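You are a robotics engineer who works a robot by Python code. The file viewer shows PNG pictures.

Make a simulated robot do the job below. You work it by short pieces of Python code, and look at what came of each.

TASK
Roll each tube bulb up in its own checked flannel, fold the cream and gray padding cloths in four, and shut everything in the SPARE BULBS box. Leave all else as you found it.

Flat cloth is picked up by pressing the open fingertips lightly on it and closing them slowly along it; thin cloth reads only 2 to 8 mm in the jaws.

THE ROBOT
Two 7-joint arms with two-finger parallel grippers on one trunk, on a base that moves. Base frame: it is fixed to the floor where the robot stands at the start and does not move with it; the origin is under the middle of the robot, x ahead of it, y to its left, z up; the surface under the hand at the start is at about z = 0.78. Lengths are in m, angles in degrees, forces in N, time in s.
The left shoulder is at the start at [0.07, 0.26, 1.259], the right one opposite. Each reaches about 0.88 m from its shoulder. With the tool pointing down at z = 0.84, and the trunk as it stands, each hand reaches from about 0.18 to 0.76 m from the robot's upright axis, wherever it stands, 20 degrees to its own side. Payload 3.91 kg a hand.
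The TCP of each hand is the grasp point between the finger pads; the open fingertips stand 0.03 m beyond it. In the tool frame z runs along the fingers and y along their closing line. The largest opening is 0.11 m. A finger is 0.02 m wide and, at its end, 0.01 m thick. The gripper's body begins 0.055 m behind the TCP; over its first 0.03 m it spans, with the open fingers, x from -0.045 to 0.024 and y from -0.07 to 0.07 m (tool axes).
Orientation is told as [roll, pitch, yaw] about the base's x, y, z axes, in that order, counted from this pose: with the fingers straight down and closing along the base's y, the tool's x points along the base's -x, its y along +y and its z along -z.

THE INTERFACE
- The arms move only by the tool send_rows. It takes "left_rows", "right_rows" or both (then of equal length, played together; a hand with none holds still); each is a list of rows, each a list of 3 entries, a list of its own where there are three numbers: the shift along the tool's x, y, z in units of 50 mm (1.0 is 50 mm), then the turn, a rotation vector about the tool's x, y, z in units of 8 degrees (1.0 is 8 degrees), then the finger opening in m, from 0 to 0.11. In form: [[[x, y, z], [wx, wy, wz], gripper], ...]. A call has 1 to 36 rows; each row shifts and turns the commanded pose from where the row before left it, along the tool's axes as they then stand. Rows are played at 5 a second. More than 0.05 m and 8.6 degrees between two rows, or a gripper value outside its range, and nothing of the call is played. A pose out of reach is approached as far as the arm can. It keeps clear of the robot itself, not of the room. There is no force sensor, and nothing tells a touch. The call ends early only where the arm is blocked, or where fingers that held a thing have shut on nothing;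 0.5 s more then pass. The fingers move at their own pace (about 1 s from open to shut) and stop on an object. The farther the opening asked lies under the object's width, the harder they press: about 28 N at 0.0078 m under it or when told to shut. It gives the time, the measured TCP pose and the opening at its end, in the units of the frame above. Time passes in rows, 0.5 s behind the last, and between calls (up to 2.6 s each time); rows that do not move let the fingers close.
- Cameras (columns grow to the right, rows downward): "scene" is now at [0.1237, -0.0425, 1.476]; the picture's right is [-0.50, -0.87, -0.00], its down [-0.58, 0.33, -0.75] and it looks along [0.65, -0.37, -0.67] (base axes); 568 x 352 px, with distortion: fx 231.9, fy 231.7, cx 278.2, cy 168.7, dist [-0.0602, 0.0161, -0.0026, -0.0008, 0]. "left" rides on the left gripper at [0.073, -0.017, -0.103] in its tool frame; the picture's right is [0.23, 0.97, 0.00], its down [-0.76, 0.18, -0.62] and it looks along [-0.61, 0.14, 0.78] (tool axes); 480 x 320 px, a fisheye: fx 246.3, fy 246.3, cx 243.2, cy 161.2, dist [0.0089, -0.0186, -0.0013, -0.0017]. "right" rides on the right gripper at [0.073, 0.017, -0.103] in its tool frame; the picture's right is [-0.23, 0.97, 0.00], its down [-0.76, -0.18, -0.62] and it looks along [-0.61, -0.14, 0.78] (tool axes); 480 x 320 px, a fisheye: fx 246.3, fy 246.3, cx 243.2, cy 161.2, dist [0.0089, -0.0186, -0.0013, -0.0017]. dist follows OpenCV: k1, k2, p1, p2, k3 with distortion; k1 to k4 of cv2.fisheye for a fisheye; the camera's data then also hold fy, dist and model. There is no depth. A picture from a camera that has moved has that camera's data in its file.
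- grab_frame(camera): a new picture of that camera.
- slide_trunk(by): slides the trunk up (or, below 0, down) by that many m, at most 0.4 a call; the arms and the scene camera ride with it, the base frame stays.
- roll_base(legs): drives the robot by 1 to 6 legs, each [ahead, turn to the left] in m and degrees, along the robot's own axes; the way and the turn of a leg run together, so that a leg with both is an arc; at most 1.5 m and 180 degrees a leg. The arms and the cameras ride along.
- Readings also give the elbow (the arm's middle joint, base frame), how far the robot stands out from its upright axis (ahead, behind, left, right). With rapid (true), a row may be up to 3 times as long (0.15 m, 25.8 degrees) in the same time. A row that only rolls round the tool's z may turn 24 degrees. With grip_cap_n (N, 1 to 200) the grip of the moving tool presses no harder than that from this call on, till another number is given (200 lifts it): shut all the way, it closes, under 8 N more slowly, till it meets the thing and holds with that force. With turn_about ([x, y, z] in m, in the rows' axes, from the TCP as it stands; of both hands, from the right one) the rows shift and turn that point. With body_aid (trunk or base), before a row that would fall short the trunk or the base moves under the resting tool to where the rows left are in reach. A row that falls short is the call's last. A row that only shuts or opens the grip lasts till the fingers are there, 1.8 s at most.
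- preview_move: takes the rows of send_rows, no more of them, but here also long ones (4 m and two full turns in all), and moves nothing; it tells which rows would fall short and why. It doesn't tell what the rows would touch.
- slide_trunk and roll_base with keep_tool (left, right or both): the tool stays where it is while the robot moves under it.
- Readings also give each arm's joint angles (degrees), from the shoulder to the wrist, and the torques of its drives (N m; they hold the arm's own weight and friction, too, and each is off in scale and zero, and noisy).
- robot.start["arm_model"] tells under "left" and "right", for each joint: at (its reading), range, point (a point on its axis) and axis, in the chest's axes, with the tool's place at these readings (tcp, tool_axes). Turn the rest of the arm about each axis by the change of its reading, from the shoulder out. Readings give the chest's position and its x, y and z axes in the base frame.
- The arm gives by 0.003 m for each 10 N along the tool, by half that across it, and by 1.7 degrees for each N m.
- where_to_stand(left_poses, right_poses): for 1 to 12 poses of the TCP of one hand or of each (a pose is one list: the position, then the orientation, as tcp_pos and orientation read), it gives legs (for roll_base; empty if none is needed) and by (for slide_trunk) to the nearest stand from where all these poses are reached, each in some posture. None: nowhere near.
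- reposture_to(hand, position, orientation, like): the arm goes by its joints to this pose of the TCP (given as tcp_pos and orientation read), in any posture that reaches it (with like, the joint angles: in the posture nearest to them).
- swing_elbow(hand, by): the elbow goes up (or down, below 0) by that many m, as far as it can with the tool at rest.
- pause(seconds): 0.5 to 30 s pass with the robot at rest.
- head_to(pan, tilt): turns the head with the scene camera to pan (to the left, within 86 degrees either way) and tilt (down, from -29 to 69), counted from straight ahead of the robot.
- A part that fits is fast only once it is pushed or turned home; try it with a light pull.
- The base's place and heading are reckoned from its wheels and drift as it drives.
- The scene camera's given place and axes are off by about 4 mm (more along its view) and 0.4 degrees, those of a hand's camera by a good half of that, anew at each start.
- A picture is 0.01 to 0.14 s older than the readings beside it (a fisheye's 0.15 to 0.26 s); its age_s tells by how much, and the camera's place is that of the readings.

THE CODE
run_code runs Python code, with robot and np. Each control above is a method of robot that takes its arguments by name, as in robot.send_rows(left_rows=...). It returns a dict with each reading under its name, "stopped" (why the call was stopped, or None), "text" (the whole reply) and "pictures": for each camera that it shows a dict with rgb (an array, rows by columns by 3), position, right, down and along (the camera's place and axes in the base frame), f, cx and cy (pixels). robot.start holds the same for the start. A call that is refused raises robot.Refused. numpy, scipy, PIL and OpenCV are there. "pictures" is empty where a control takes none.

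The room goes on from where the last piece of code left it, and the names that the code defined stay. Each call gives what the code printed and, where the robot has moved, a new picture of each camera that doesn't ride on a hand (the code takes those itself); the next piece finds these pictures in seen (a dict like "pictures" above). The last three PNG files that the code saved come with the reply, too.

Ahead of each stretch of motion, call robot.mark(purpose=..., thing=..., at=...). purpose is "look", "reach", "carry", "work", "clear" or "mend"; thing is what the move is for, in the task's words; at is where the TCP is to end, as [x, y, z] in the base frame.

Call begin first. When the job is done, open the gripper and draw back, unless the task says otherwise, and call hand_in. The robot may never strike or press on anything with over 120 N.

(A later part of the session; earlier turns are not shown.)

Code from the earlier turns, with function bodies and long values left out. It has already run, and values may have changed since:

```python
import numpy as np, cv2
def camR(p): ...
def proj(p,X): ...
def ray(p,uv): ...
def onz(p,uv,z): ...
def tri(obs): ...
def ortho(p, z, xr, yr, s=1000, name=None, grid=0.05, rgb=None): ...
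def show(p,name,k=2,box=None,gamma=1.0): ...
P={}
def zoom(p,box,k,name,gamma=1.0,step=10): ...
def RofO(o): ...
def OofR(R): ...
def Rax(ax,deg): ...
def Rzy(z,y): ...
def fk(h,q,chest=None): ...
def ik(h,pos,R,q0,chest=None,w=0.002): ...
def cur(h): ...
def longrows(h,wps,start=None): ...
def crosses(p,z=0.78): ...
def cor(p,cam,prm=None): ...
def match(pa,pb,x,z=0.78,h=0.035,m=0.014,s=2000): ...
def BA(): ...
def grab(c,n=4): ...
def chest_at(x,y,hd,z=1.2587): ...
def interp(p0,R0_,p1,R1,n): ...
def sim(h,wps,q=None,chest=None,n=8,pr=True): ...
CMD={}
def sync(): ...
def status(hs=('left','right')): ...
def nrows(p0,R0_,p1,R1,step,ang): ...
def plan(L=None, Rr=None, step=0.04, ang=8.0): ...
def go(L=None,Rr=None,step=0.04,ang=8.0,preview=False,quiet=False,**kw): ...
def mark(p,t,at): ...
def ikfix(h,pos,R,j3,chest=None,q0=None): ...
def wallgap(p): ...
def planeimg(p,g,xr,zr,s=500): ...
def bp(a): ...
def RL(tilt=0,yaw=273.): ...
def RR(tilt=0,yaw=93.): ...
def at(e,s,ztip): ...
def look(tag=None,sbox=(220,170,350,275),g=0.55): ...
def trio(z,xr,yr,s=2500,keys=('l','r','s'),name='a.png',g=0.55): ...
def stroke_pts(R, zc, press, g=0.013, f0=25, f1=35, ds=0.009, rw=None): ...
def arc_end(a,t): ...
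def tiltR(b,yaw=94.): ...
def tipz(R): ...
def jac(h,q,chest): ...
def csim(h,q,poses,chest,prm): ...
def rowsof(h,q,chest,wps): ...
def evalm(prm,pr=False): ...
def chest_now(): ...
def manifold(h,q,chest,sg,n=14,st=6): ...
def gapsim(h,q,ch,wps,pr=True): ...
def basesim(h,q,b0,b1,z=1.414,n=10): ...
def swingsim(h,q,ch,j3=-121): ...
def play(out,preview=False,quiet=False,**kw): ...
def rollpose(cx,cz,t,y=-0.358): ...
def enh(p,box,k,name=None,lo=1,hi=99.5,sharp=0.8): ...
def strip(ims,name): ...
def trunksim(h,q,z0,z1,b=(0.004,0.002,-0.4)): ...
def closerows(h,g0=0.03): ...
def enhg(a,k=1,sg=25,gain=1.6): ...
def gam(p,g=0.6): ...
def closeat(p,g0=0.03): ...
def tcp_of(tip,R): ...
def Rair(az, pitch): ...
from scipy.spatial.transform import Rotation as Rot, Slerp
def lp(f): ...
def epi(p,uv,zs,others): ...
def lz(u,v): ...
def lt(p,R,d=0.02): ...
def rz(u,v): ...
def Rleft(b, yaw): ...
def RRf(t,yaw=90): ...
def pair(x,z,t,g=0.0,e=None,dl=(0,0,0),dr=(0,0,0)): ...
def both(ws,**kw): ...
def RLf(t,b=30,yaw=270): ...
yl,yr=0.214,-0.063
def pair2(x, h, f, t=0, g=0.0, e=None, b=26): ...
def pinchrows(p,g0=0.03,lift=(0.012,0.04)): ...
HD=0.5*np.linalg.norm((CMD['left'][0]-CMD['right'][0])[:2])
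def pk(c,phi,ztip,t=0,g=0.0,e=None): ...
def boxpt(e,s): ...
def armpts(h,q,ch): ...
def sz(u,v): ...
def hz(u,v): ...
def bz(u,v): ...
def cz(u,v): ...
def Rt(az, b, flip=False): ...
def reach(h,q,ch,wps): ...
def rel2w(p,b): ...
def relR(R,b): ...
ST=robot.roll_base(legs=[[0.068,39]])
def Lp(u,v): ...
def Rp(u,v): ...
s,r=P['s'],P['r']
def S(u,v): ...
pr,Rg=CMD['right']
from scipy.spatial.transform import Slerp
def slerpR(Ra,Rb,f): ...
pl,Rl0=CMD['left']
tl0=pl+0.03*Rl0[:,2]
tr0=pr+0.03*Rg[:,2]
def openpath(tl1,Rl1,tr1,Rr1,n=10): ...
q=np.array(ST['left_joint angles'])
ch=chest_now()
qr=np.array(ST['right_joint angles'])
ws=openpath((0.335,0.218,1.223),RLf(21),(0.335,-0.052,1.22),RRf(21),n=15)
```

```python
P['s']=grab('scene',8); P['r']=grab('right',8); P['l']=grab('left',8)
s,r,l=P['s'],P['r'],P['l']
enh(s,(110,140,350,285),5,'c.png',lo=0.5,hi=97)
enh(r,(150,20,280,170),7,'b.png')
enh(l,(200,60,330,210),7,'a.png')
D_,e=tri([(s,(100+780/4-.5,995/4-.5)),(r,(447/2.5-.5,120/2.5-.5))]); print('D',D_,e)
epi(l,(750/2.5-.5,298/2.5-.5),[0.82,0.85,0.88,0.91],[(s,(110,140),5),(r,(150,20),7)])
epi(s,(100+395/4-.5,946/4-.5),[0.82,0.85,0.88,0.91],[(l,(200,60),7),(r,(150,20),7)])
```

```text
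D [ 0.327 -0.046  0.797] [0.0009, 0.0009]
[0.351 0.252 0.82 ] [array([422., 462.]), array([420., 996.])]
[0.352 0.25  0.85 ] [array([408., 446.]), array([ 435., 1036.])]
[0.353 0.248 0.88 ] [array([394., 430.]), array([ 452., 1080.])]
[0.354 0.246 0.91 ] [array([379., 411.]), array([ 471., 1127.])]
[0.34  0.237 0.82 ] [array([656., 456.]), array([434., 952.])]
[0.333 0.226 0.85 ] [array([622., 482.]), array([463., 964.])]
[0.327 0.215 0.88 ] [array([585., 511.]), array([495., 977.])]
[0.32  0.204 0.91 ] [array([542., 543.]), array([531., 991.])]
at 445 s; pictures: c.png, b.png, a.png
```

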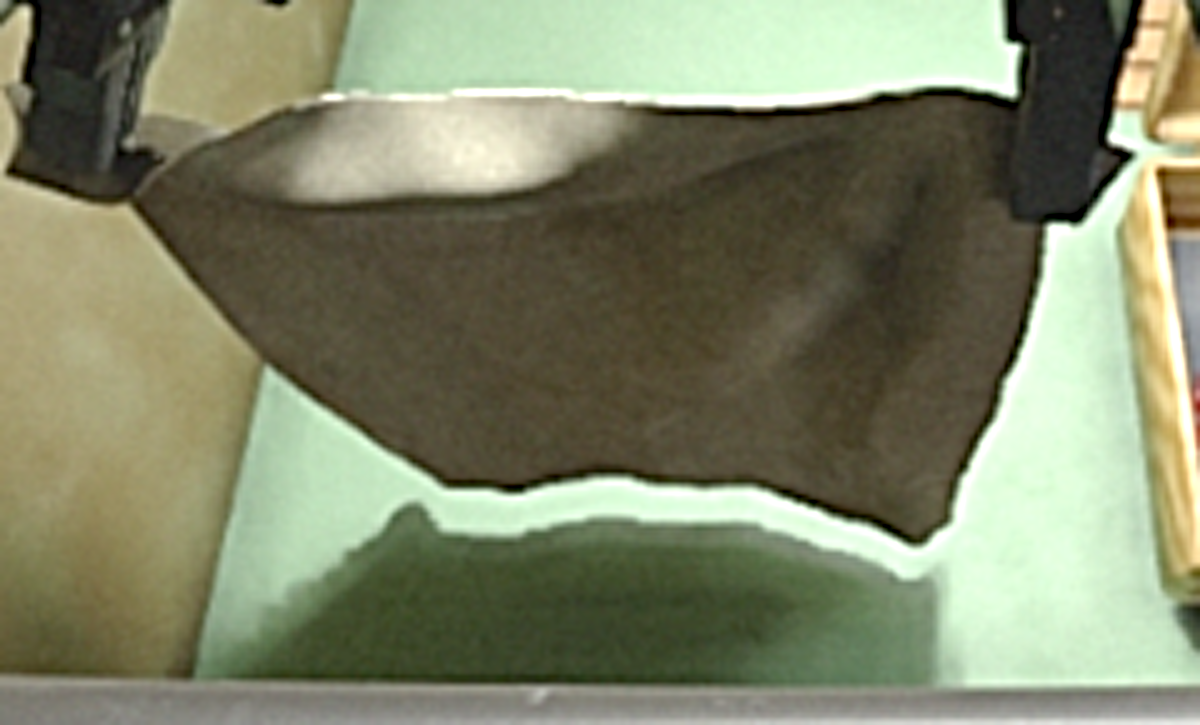

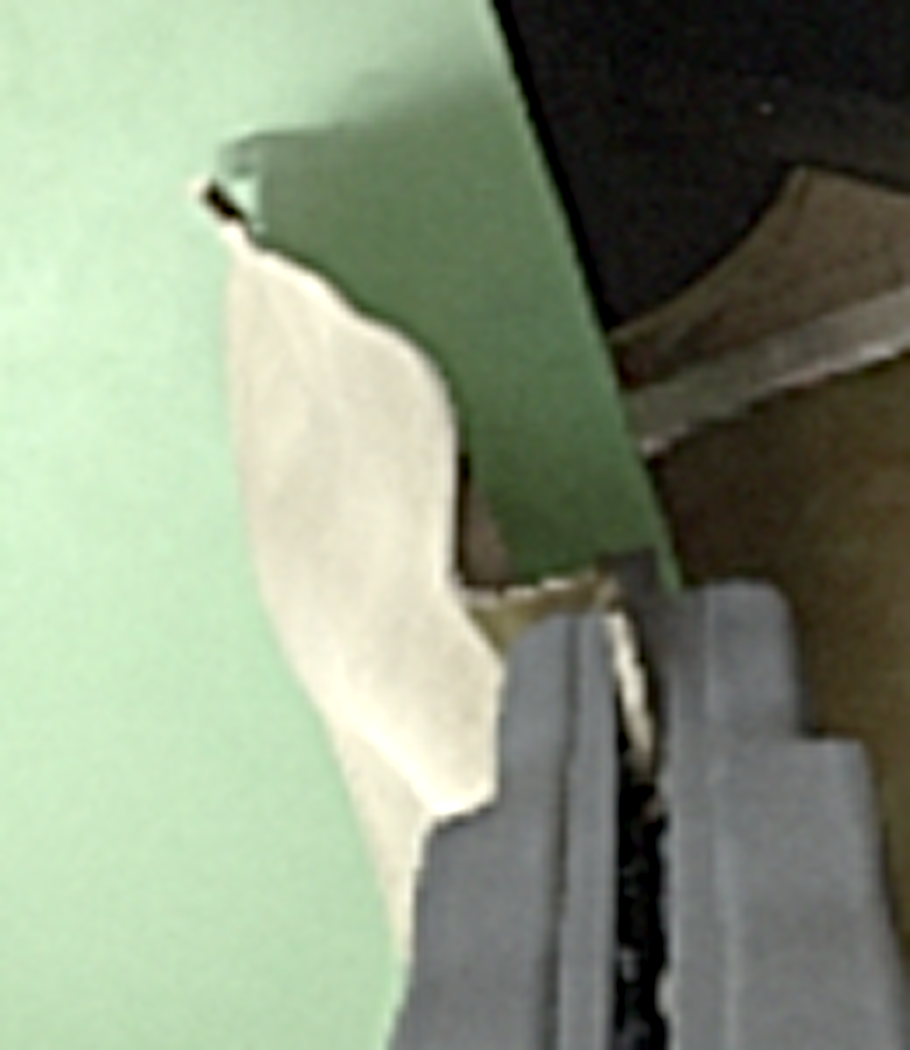

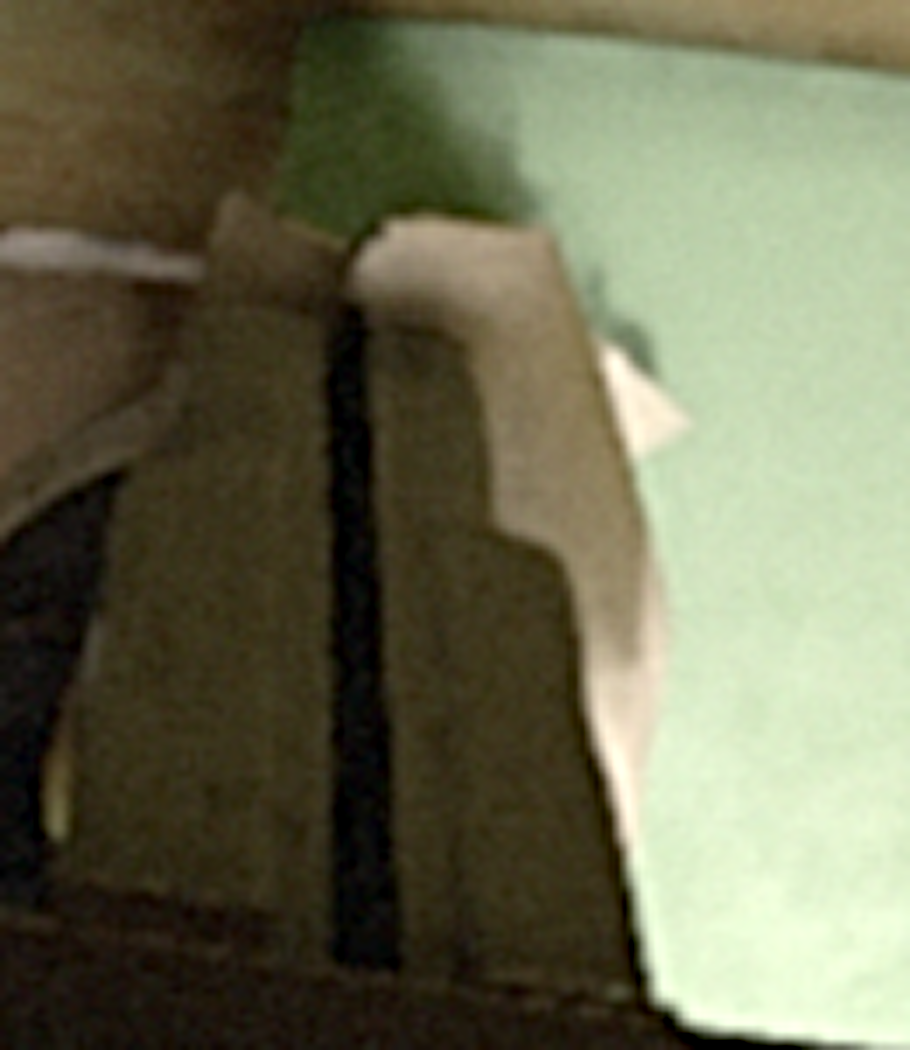

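```python
yl,yr=0.223,-0.056
ws=[pair(0.385,1.197,15,e=3),pair(0.49,1.132,4,e=4),pair(0.595,1.068,-8,e=4)]
q=np.array(ST['left_joint angles']); ch=chest_now(); qr=np.array(ST['right_joint angles'])
q2=gapsim('left',q,ch,[w[0][:2] for w in ws]); qr2=reach('right',qr,ch,[w[1][:2] for w in ws])
ret=[pair(0.585,0.99,-14),pair(0.53,0.95,-14),pair(0.46,0.895,-10),pair(0.41,0.845,-5),pair(0.38,0.81,0)]
gapsim('left',q2,ch,[w[0][:2] for w in ret]); reach('left',q2,ch,[w[0][:2] for w in ret]); reach('right',qr2,ch,[w[1][:2] for w in ret])
for w in ws+ret:
    p,R=w[1][:2]; print('right cam',(p+R@np.array([0.095,0.017,-0.103])).round(3))
both(ws+ret,preview=True)
```

```text
-> [ 120.   -4. -138.  100.  -69.   16.   89.] elbow [0.459 0.226 1.481] gap min 0.110 end 0.164
  [ 116.    6. -121.  103.  -58.   12.   99.] err 0.000 elbow [ 0.499 -0.262  1.468] wrist [ 0.564 -0.056  1.286]
  -> [  80.   -6. -140.  111.  -75.  -14.  118.] elbow [0.486 0.213 1.224] gap min 0.166 end 0.178
  [  80.   -6. -140.  111.  -75.  -14.  118.] err 0.000 elbow [0.486 0.213 1.224] wrist [0.38  0.113 1.004]
  [  78.   -1. -126.  113.  -60.  -25.  116.] err 0.000 elbow [ 0.515 -0.215  1.217] wrist [ 0.38  -0.056  1.03 ]
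right cam [ 0.403 -0.151  1.33 ]
right cam [ 0.482 -0.151  1.266]
right cam [ 0.56  -0.151  1.197]
right cam [ 0.536 -0.151  1.115]
right cam [ 0.481 -0.151  1.075]
right cam [ 0.42  -0.151  1.023]
right cam [ 0.381 -0.151  0.976]
right cam [ 0.363 -0.151  0.943]
22 rows: every row is in reach
at 445 s; pictures: scene
```

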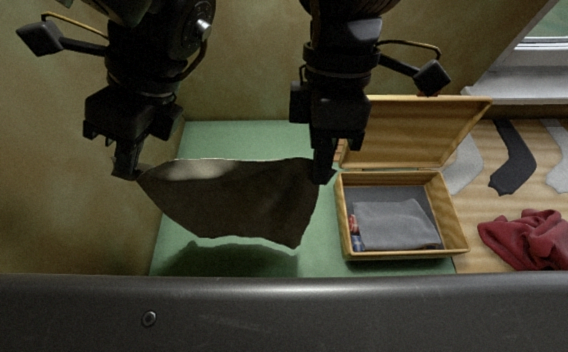

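```python
mark('work','fold the cream padding cloth in half',ws[-1][1][0])
both(ws)
look('o2')
enh(P['s'],(130,60,380,280),5,'c.png')
ortho(P['s'],0.783,(0.25,0.70),(-0.17,0.36),s=1800,name='a.png',rgb=gam(P['s']));
```

```text
left pos [0.5915, 0.207, 1.0959] ori [8.9, 29.6, -85.5] w 0.0022 dev(mm) [ 0.1 -1.  -0.8] elbow [0.458, 0.222, 1.482] 
   q [120.1, -4.0, -139.0, 99.7, -67.8, 16.2, 88.7] tq [22.18, 3.12, 3.44, -3.31, -1.11, -0.31, 0.12]
right pos [0.5917, -0.0562, 1.0978] ori [-7.9, 0.0, 90.0] w 0.0019 dev(mm) [ 0.9 -0.2  0.1] elbow [0.505, -0.269, 1.453] 
   q [113.7, 7.2, -117.0, 102.0, -63.0, 10.4, 97.2] tq [30.04, 2.28, 5.64, -1.97, -0.2, -0.12, 0.07]
t 447.3 stopped None base [0.0676, -0.0181, 4.1] chest z 1.3137
gap now 0.168 (predicted end 0.163, min 0.109)
at 448 s; pictures: scene, b.png, c.png, a.png
```

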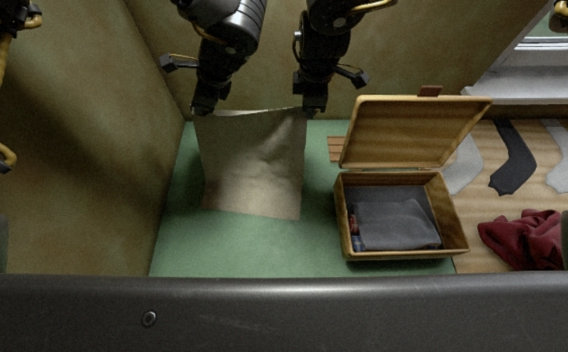

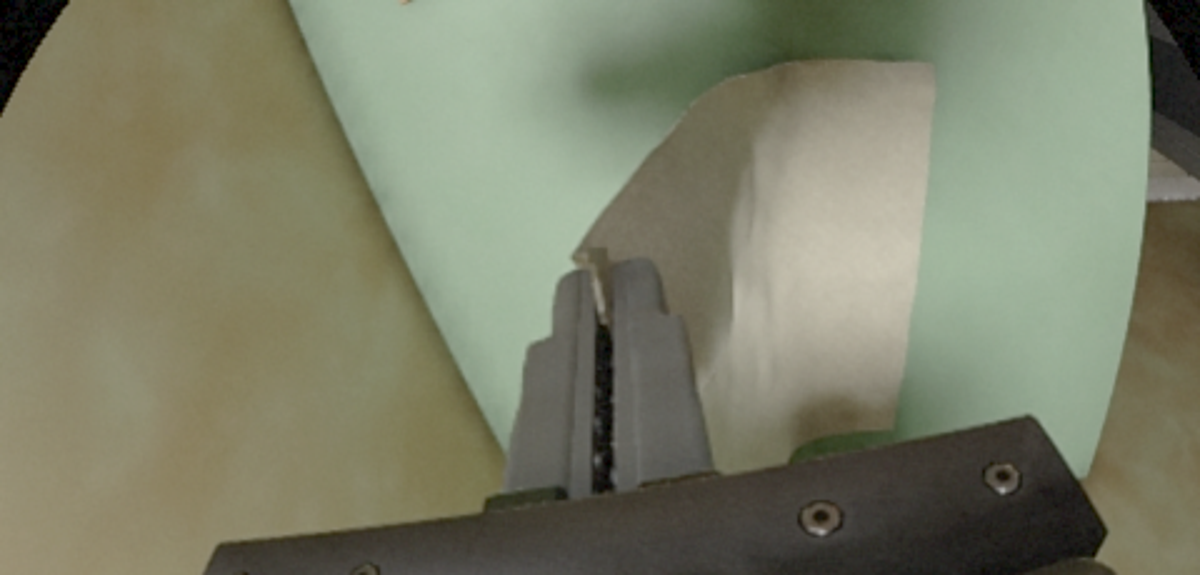

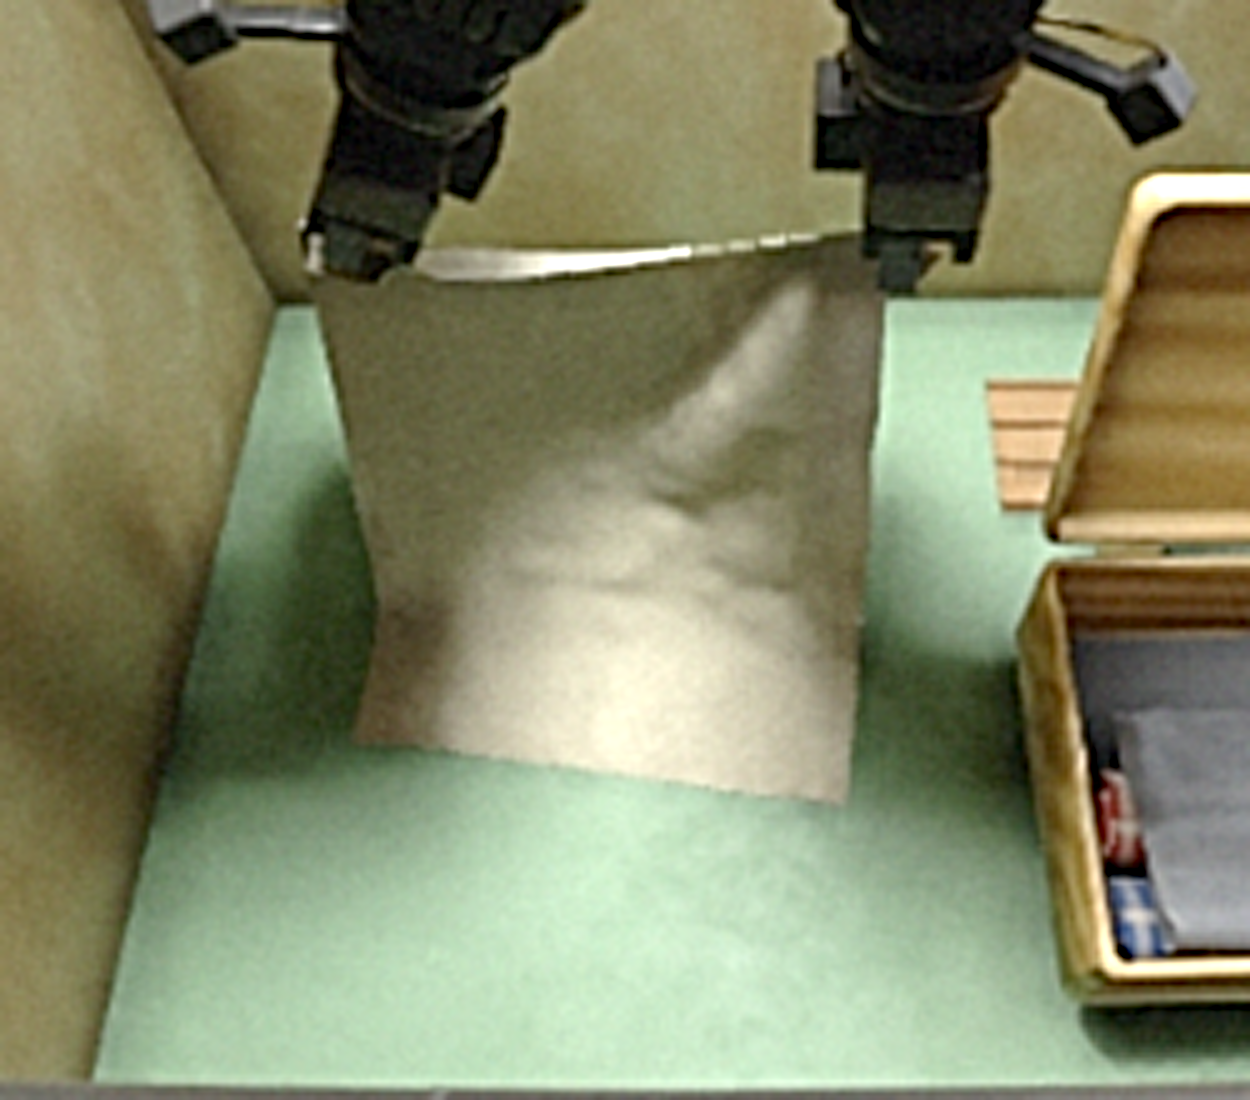

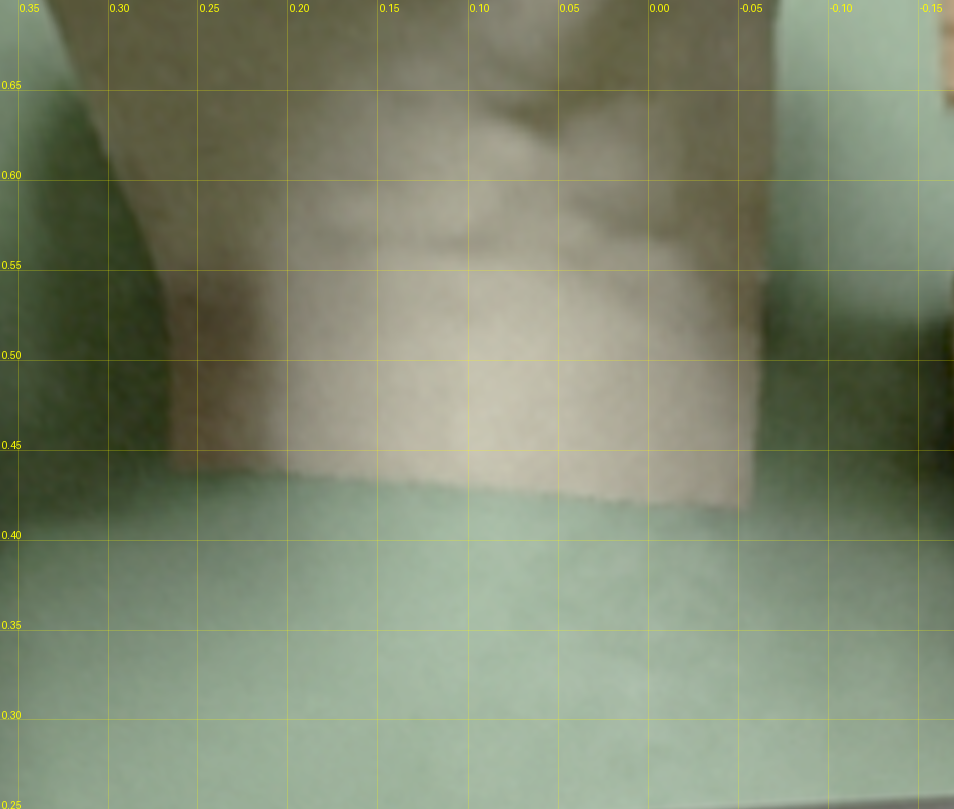

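```python
def pair3(x,y,h,t,f,g=0.0,e=None,b=30):
    Rl_=RLf(t,b,270-3.5*f); Rr_=RRf(t,90-3.5*f)
    a=(tcp_of((x+0.013*f,y+0.2785,0.782+h+0.003),Rl_),Rl_,g); c=(tcp_of((x,y,0.782+h),Rr_),Rr_,g)
    return (a+(e,),c+(e,)) if e else (a,c)
ws=[pair3(0.617,-0.055,0.24,-18,0.3,e=3),pair3(0.60,-0.052,0.195,-18,0.6,e=2),pair3(0.55,-0.048,0.15,-15,0.9,e=3,b=29),pair3(0.50,-0.044,0.096,-10,1,e=3,b=28),pair3(0.466,-0.041,0.054,-5,1,e=2,b=27),pair3(0.445,-0.04,0.025,0,1,e=3,b=26)]
both(ws,preview=True)
for w in ws:
    p,R=w[1][:2]; print('right cam',(p+R@np.array([0.095,0.017,-0.103])).round(3))
mark('work','fold the cream padding cloth in half',ws[-1][1][0])
both(ws)
look('o3')
enh(P['s'],(160,110,360,260),6,'c.png')
```

```text
16 rows: every row is in reach
right cam [ 0.558 -0.15   1.143]
right cam [ 0.539 -0.146  1.097]
right cam [ 0.494 -0.142  1.055]
right cam [ 0.454 -0.138  1.005]
right cam [ 0.432 -0.135  0.967]
right cam [ 0.422 -0.134  0.94 ]
left pos [0.4566, 0.2238, 0.8362] ori [-0.1, 26.0, -93.4] w 0.0022 dev(mm) [-0.6 -1.6 -0.8] elbow [0.492, 0.262, 1.246] 
   q [83.2, 1.7, -138.5, 101.8, -69.8, -14.2, 96.3] tq [20.54, -0.43, 4.05, 1.31, -0.82, -0.08, 0.06]
right pos [0.4457, -0.0395, 0.8364] ori [0.1, 0.1, 86.5] w 0.0019 dev(mm) [ 0.7  0.5 -0.6] elbow [0.52, -0.22, 1.233] 
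   q [80.4, -0.5, -125.8, 101.6, -56.6, -16.1, 107.6] tq [27.08, 0.01, 5.63, 2.43, -0.23, 0.25, 0.02]
t 452.0 stopped None base [0.0676, -0.0181, 4.1] chest z 1.3135
gap now 0.130 (predicted end 0.124, min 0.124)
at 452 s; pictures: scene, a.png, b.png, c.png
```

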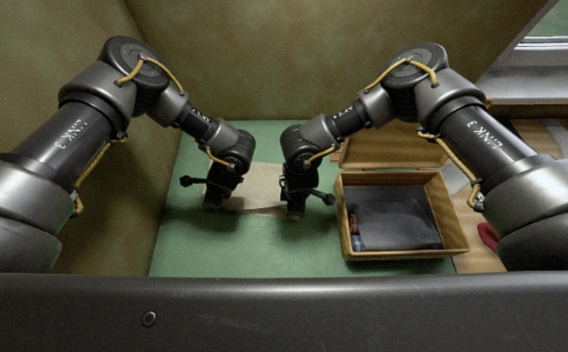

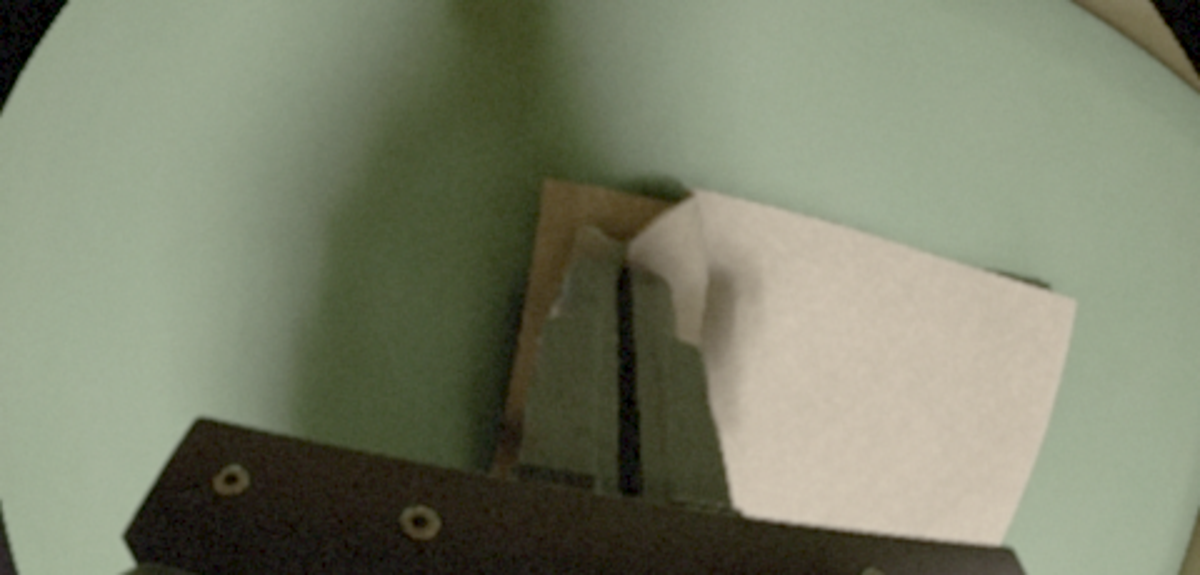

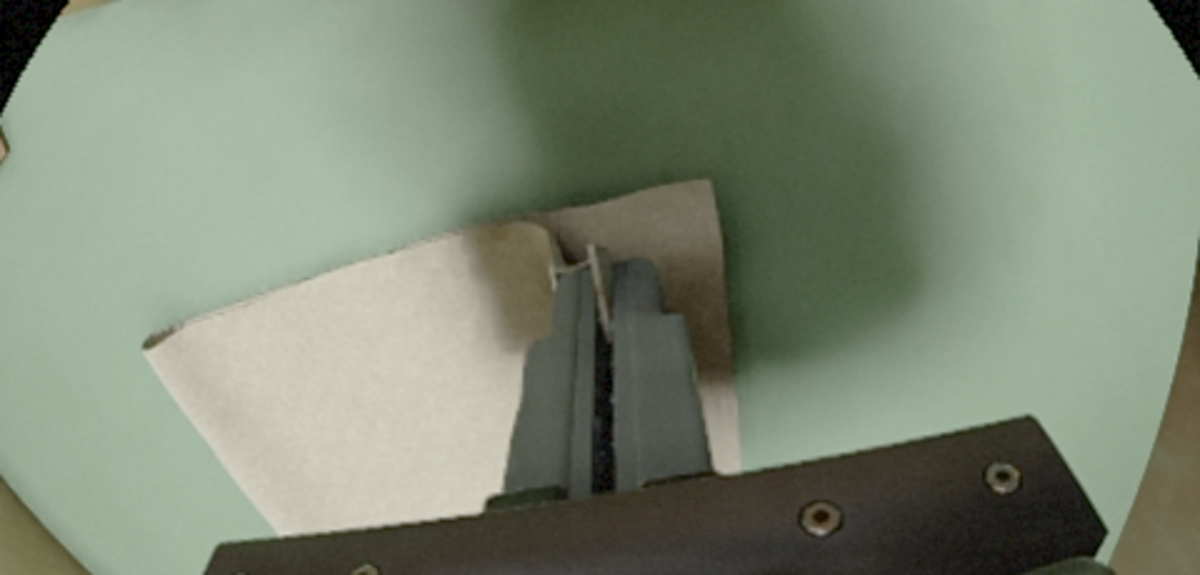

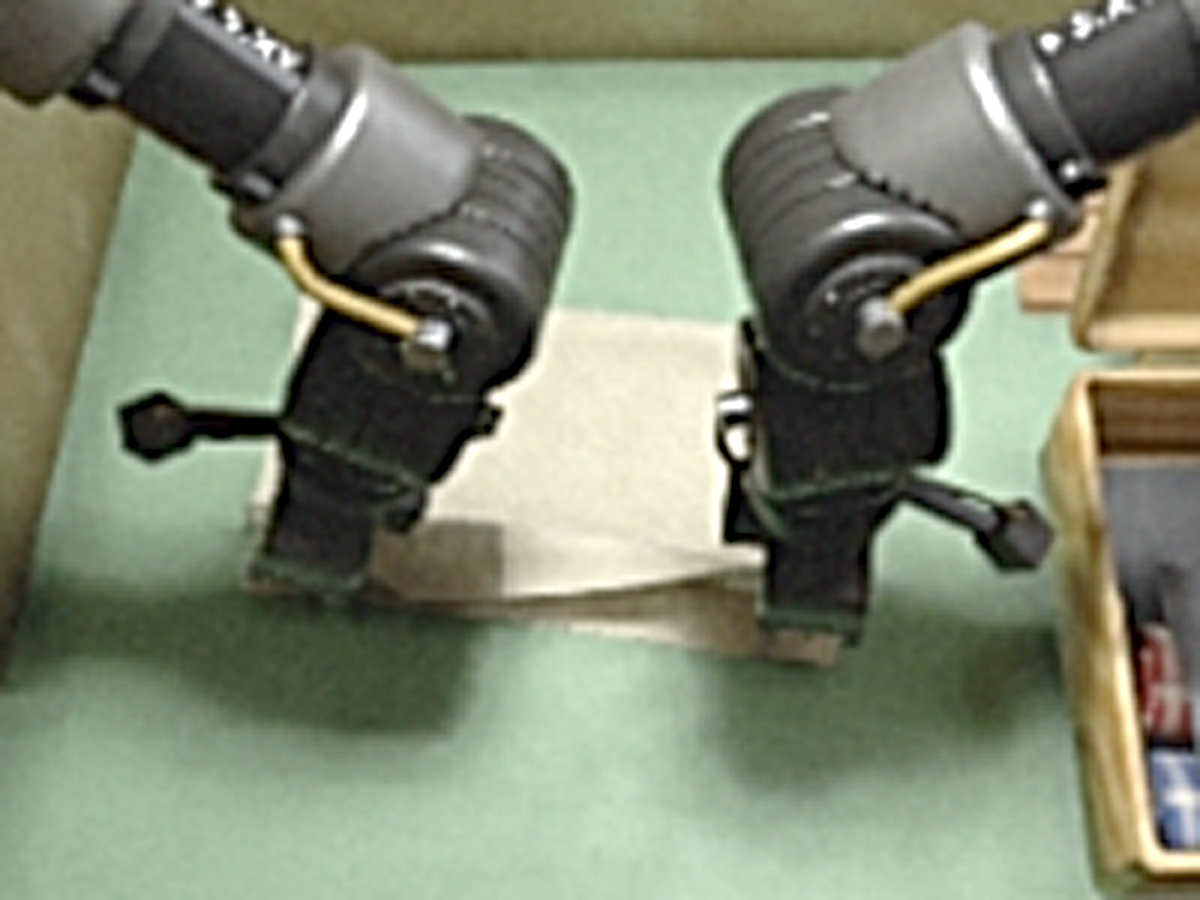

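```python
ws=[pair3(0.436,-0.04,0.022,0,1,g=0.02,e=2,b=26),pair3(0.418,-0.039,0.026,0,1,g=0.04,e=2,b=26),pair3(0.402,-0.038,0.05,0,1,g=0.04,e=2,b=26)]
Ra=Rleft(22,250); Rb=RR(0,103)
ws.append(((np.array([0.395,0.205,0.92]),Ra,0.04,3),(np.array([0.43,-0.035,0.93]),Rb,0.04,3)))
both(ws,preview=True)
mark('clear','cream padding cloth',ws[-1][1][0])
both(ws,quiet=True)
look('o4')
ortho(P['l'],0.785,(0.36,0.70),(-0.12,0.32),s=2200,name='a.png',rgb=gam(P['l']));
ortho(P['r'],0.785,(0.36,0.70),(-0.12,0.32),s=2200,name='b.png',rgb=gam(P['r']));
enh(P['s'],(160,110,360,260),6,'c.png');
```

```text
9 rows: every row is in reach
at 455 s; pictures: scene, a.png, b.png, c.png
```

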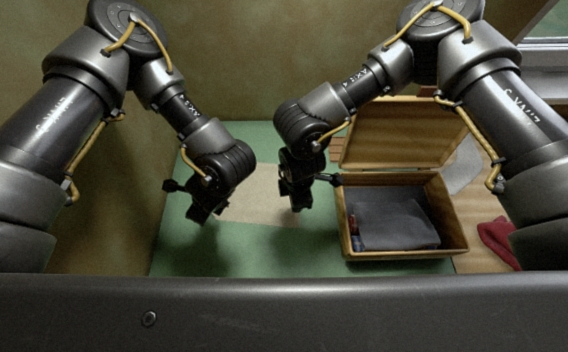

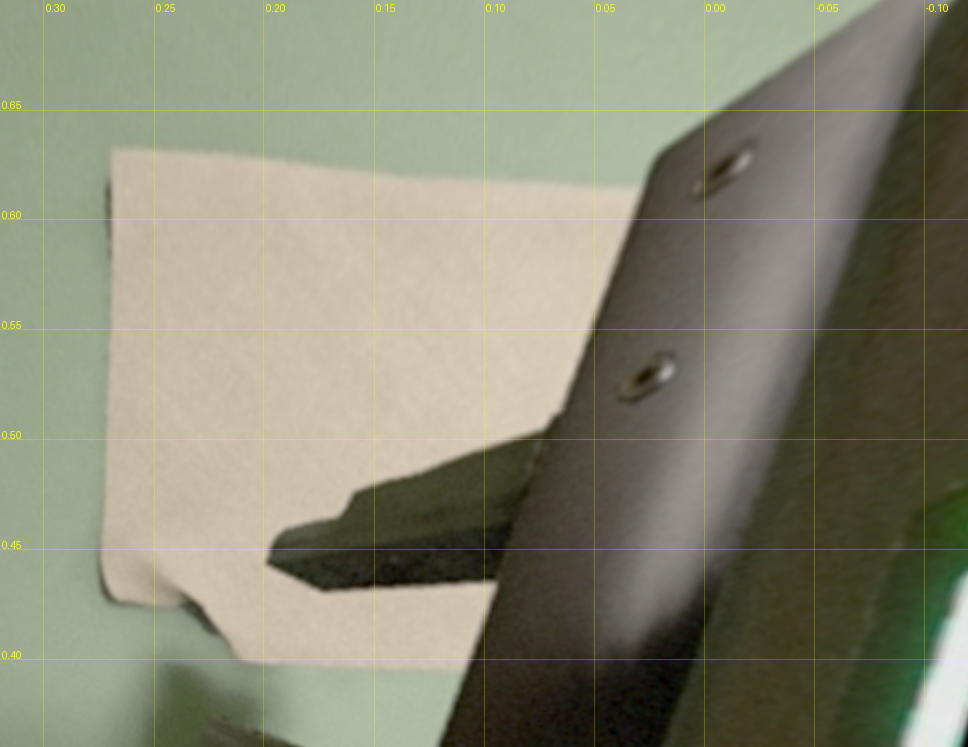

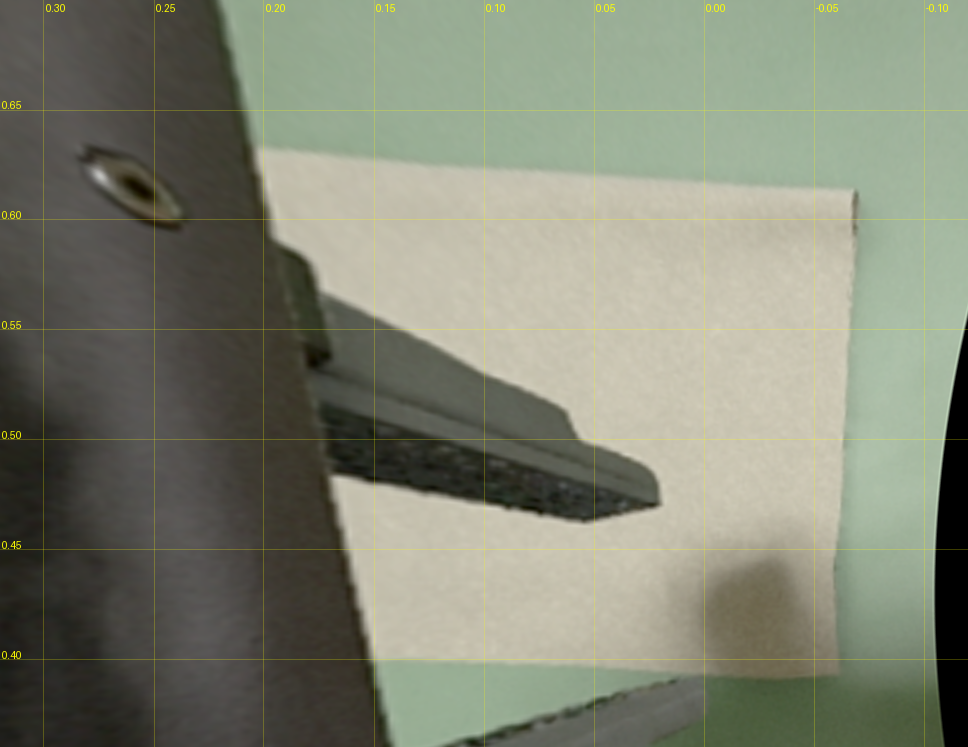

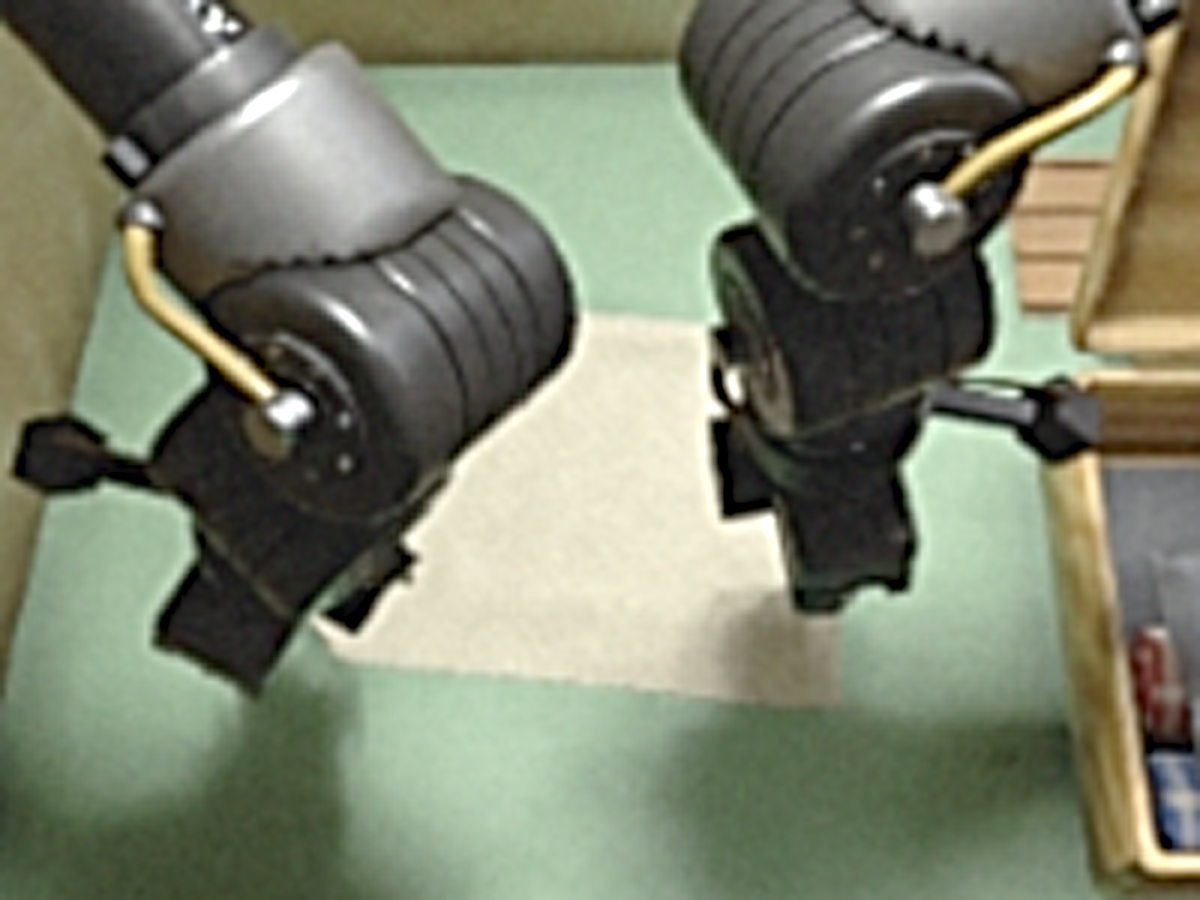

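```python
P['l']=grab('left',8); l=P['l']
print(l['position'])
print(proj(l,np.array([[0.43,0.25,0.785]])))
enh(l,(190,60,330,170),9,'a.png',lo=0.5,hi=99.9)
ortho(l,0.785,(0.38,0.48),(0.17,0.30),s=8000,name='b.png',grid=0.01,rgb=gam(l));
ortho(P['ro3'],0.783,(0.38,0.68),(-0.12,0.1),s=3000,name='c.png',grid=0.02,rgb=gam(P['ro3']));
```

```text
[0.386 0.236 1.039]
[[263.711  67.852]]
at 455 s; pictures: a.png, b.png, c.png
```

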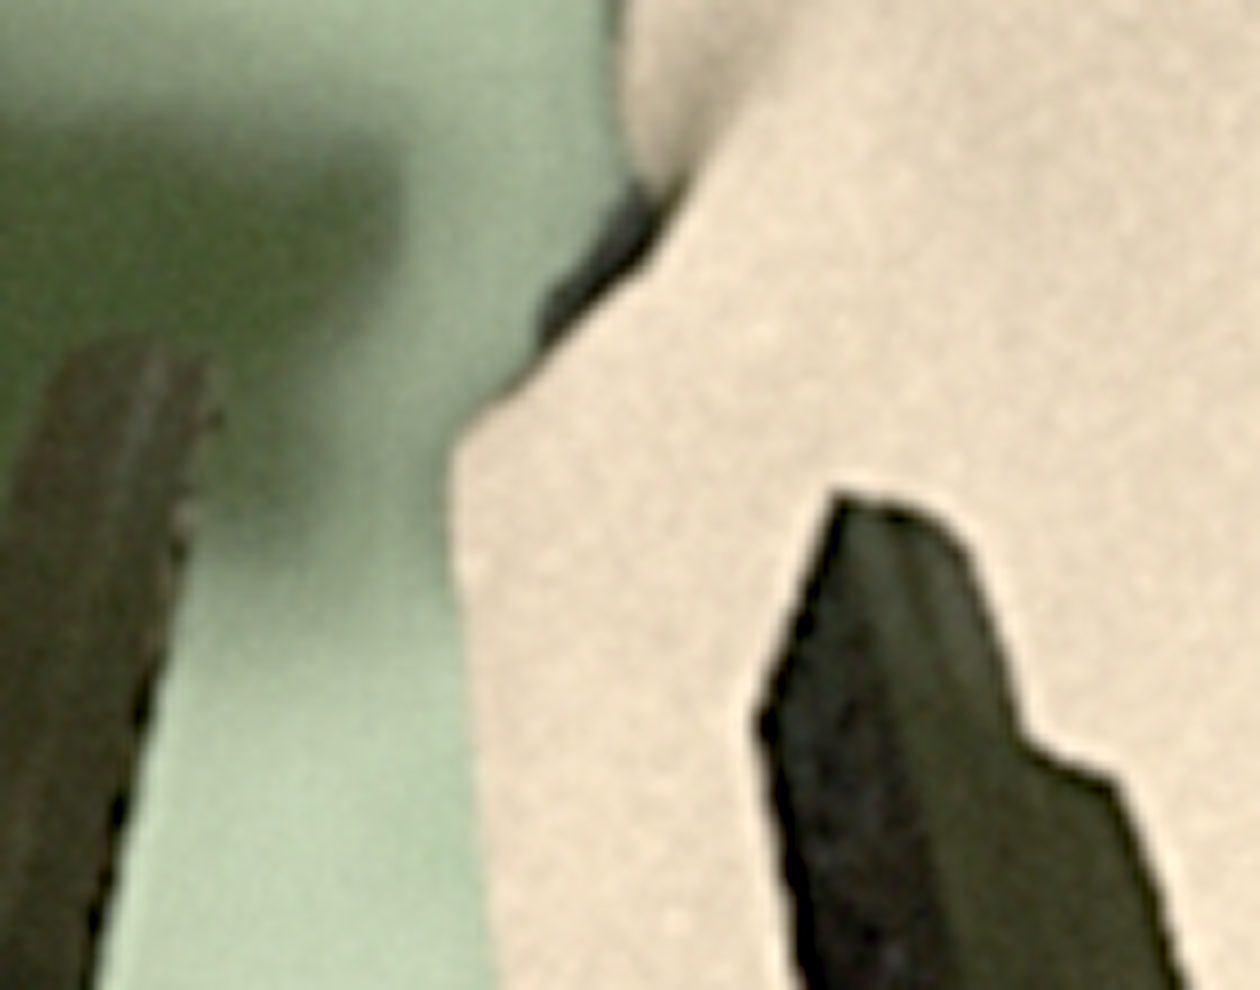

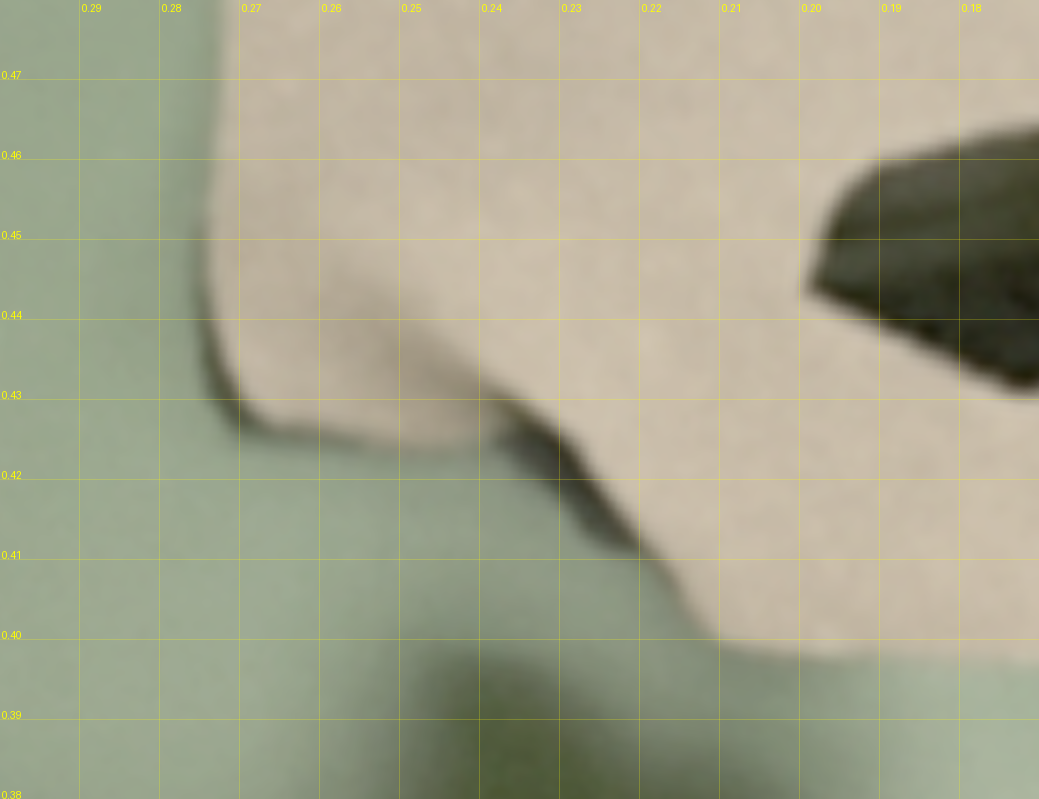

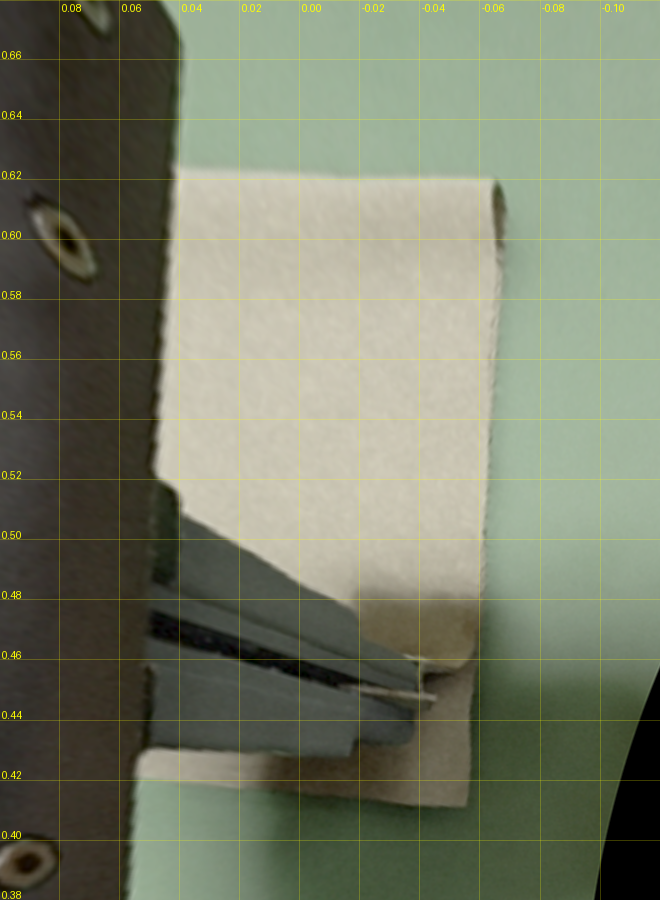

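```python
pn=np.array([0.441,0.106]); pf=np.array([0.606,0.100])
HD=np.linalg.norm(pn-pf)/2; cen=(pn+pf)/2; phi0=np.degrees(np.arctan2(*(pn-pf)[::-1])); print(HD,cen,phi0)
Rm=RofO([0,0,phi0])
ws=[((np.array([0.41,0.165,0.905]),Rleft(12,214),0.04),(np.array([0.555,0.005,0.91]),RR(0,141),0.04)),
    pk(cen,phi0,0.825,0,0.04)]
q=np.array(ST['left_joint angles']); ch=chest_now(); qr=np.array(ST['right_joint angles'])
gapsim('left',q,ch,[w[0][:2] for w in ws]); reach('right',qr,ch,[w[1][:2] for w in ws])
both(ws+[pk(cen,phi0,0.7795,0,0.04)],preview=True)
```

```text
0.08255452743490208 [0.523 0.103] 177.91743472026914
  -> [  83.    8. -125.  109.  -57.  -18.    2.] elbow [0.489 0.298 1.248] gap min 0.094 end 0.095
  [  78.  -22. -135.   37.  -55.   23.   -9.] err 0.043 elbow [ 0.471 -0.087  1.224] wrist [0.628 0.066 1.041]
12 rows: right hand would fall short: row 10, 11, 12 (row 10: joint 2 at its end (1 is at the shoulder); short by 0.008 m and 2.0 degrees; the last pose is in reach with the trunk moved by -0.1 m; with body_aid the robot looks for a place from which the rows are in reach)
at 455 s; pictures: scene
```

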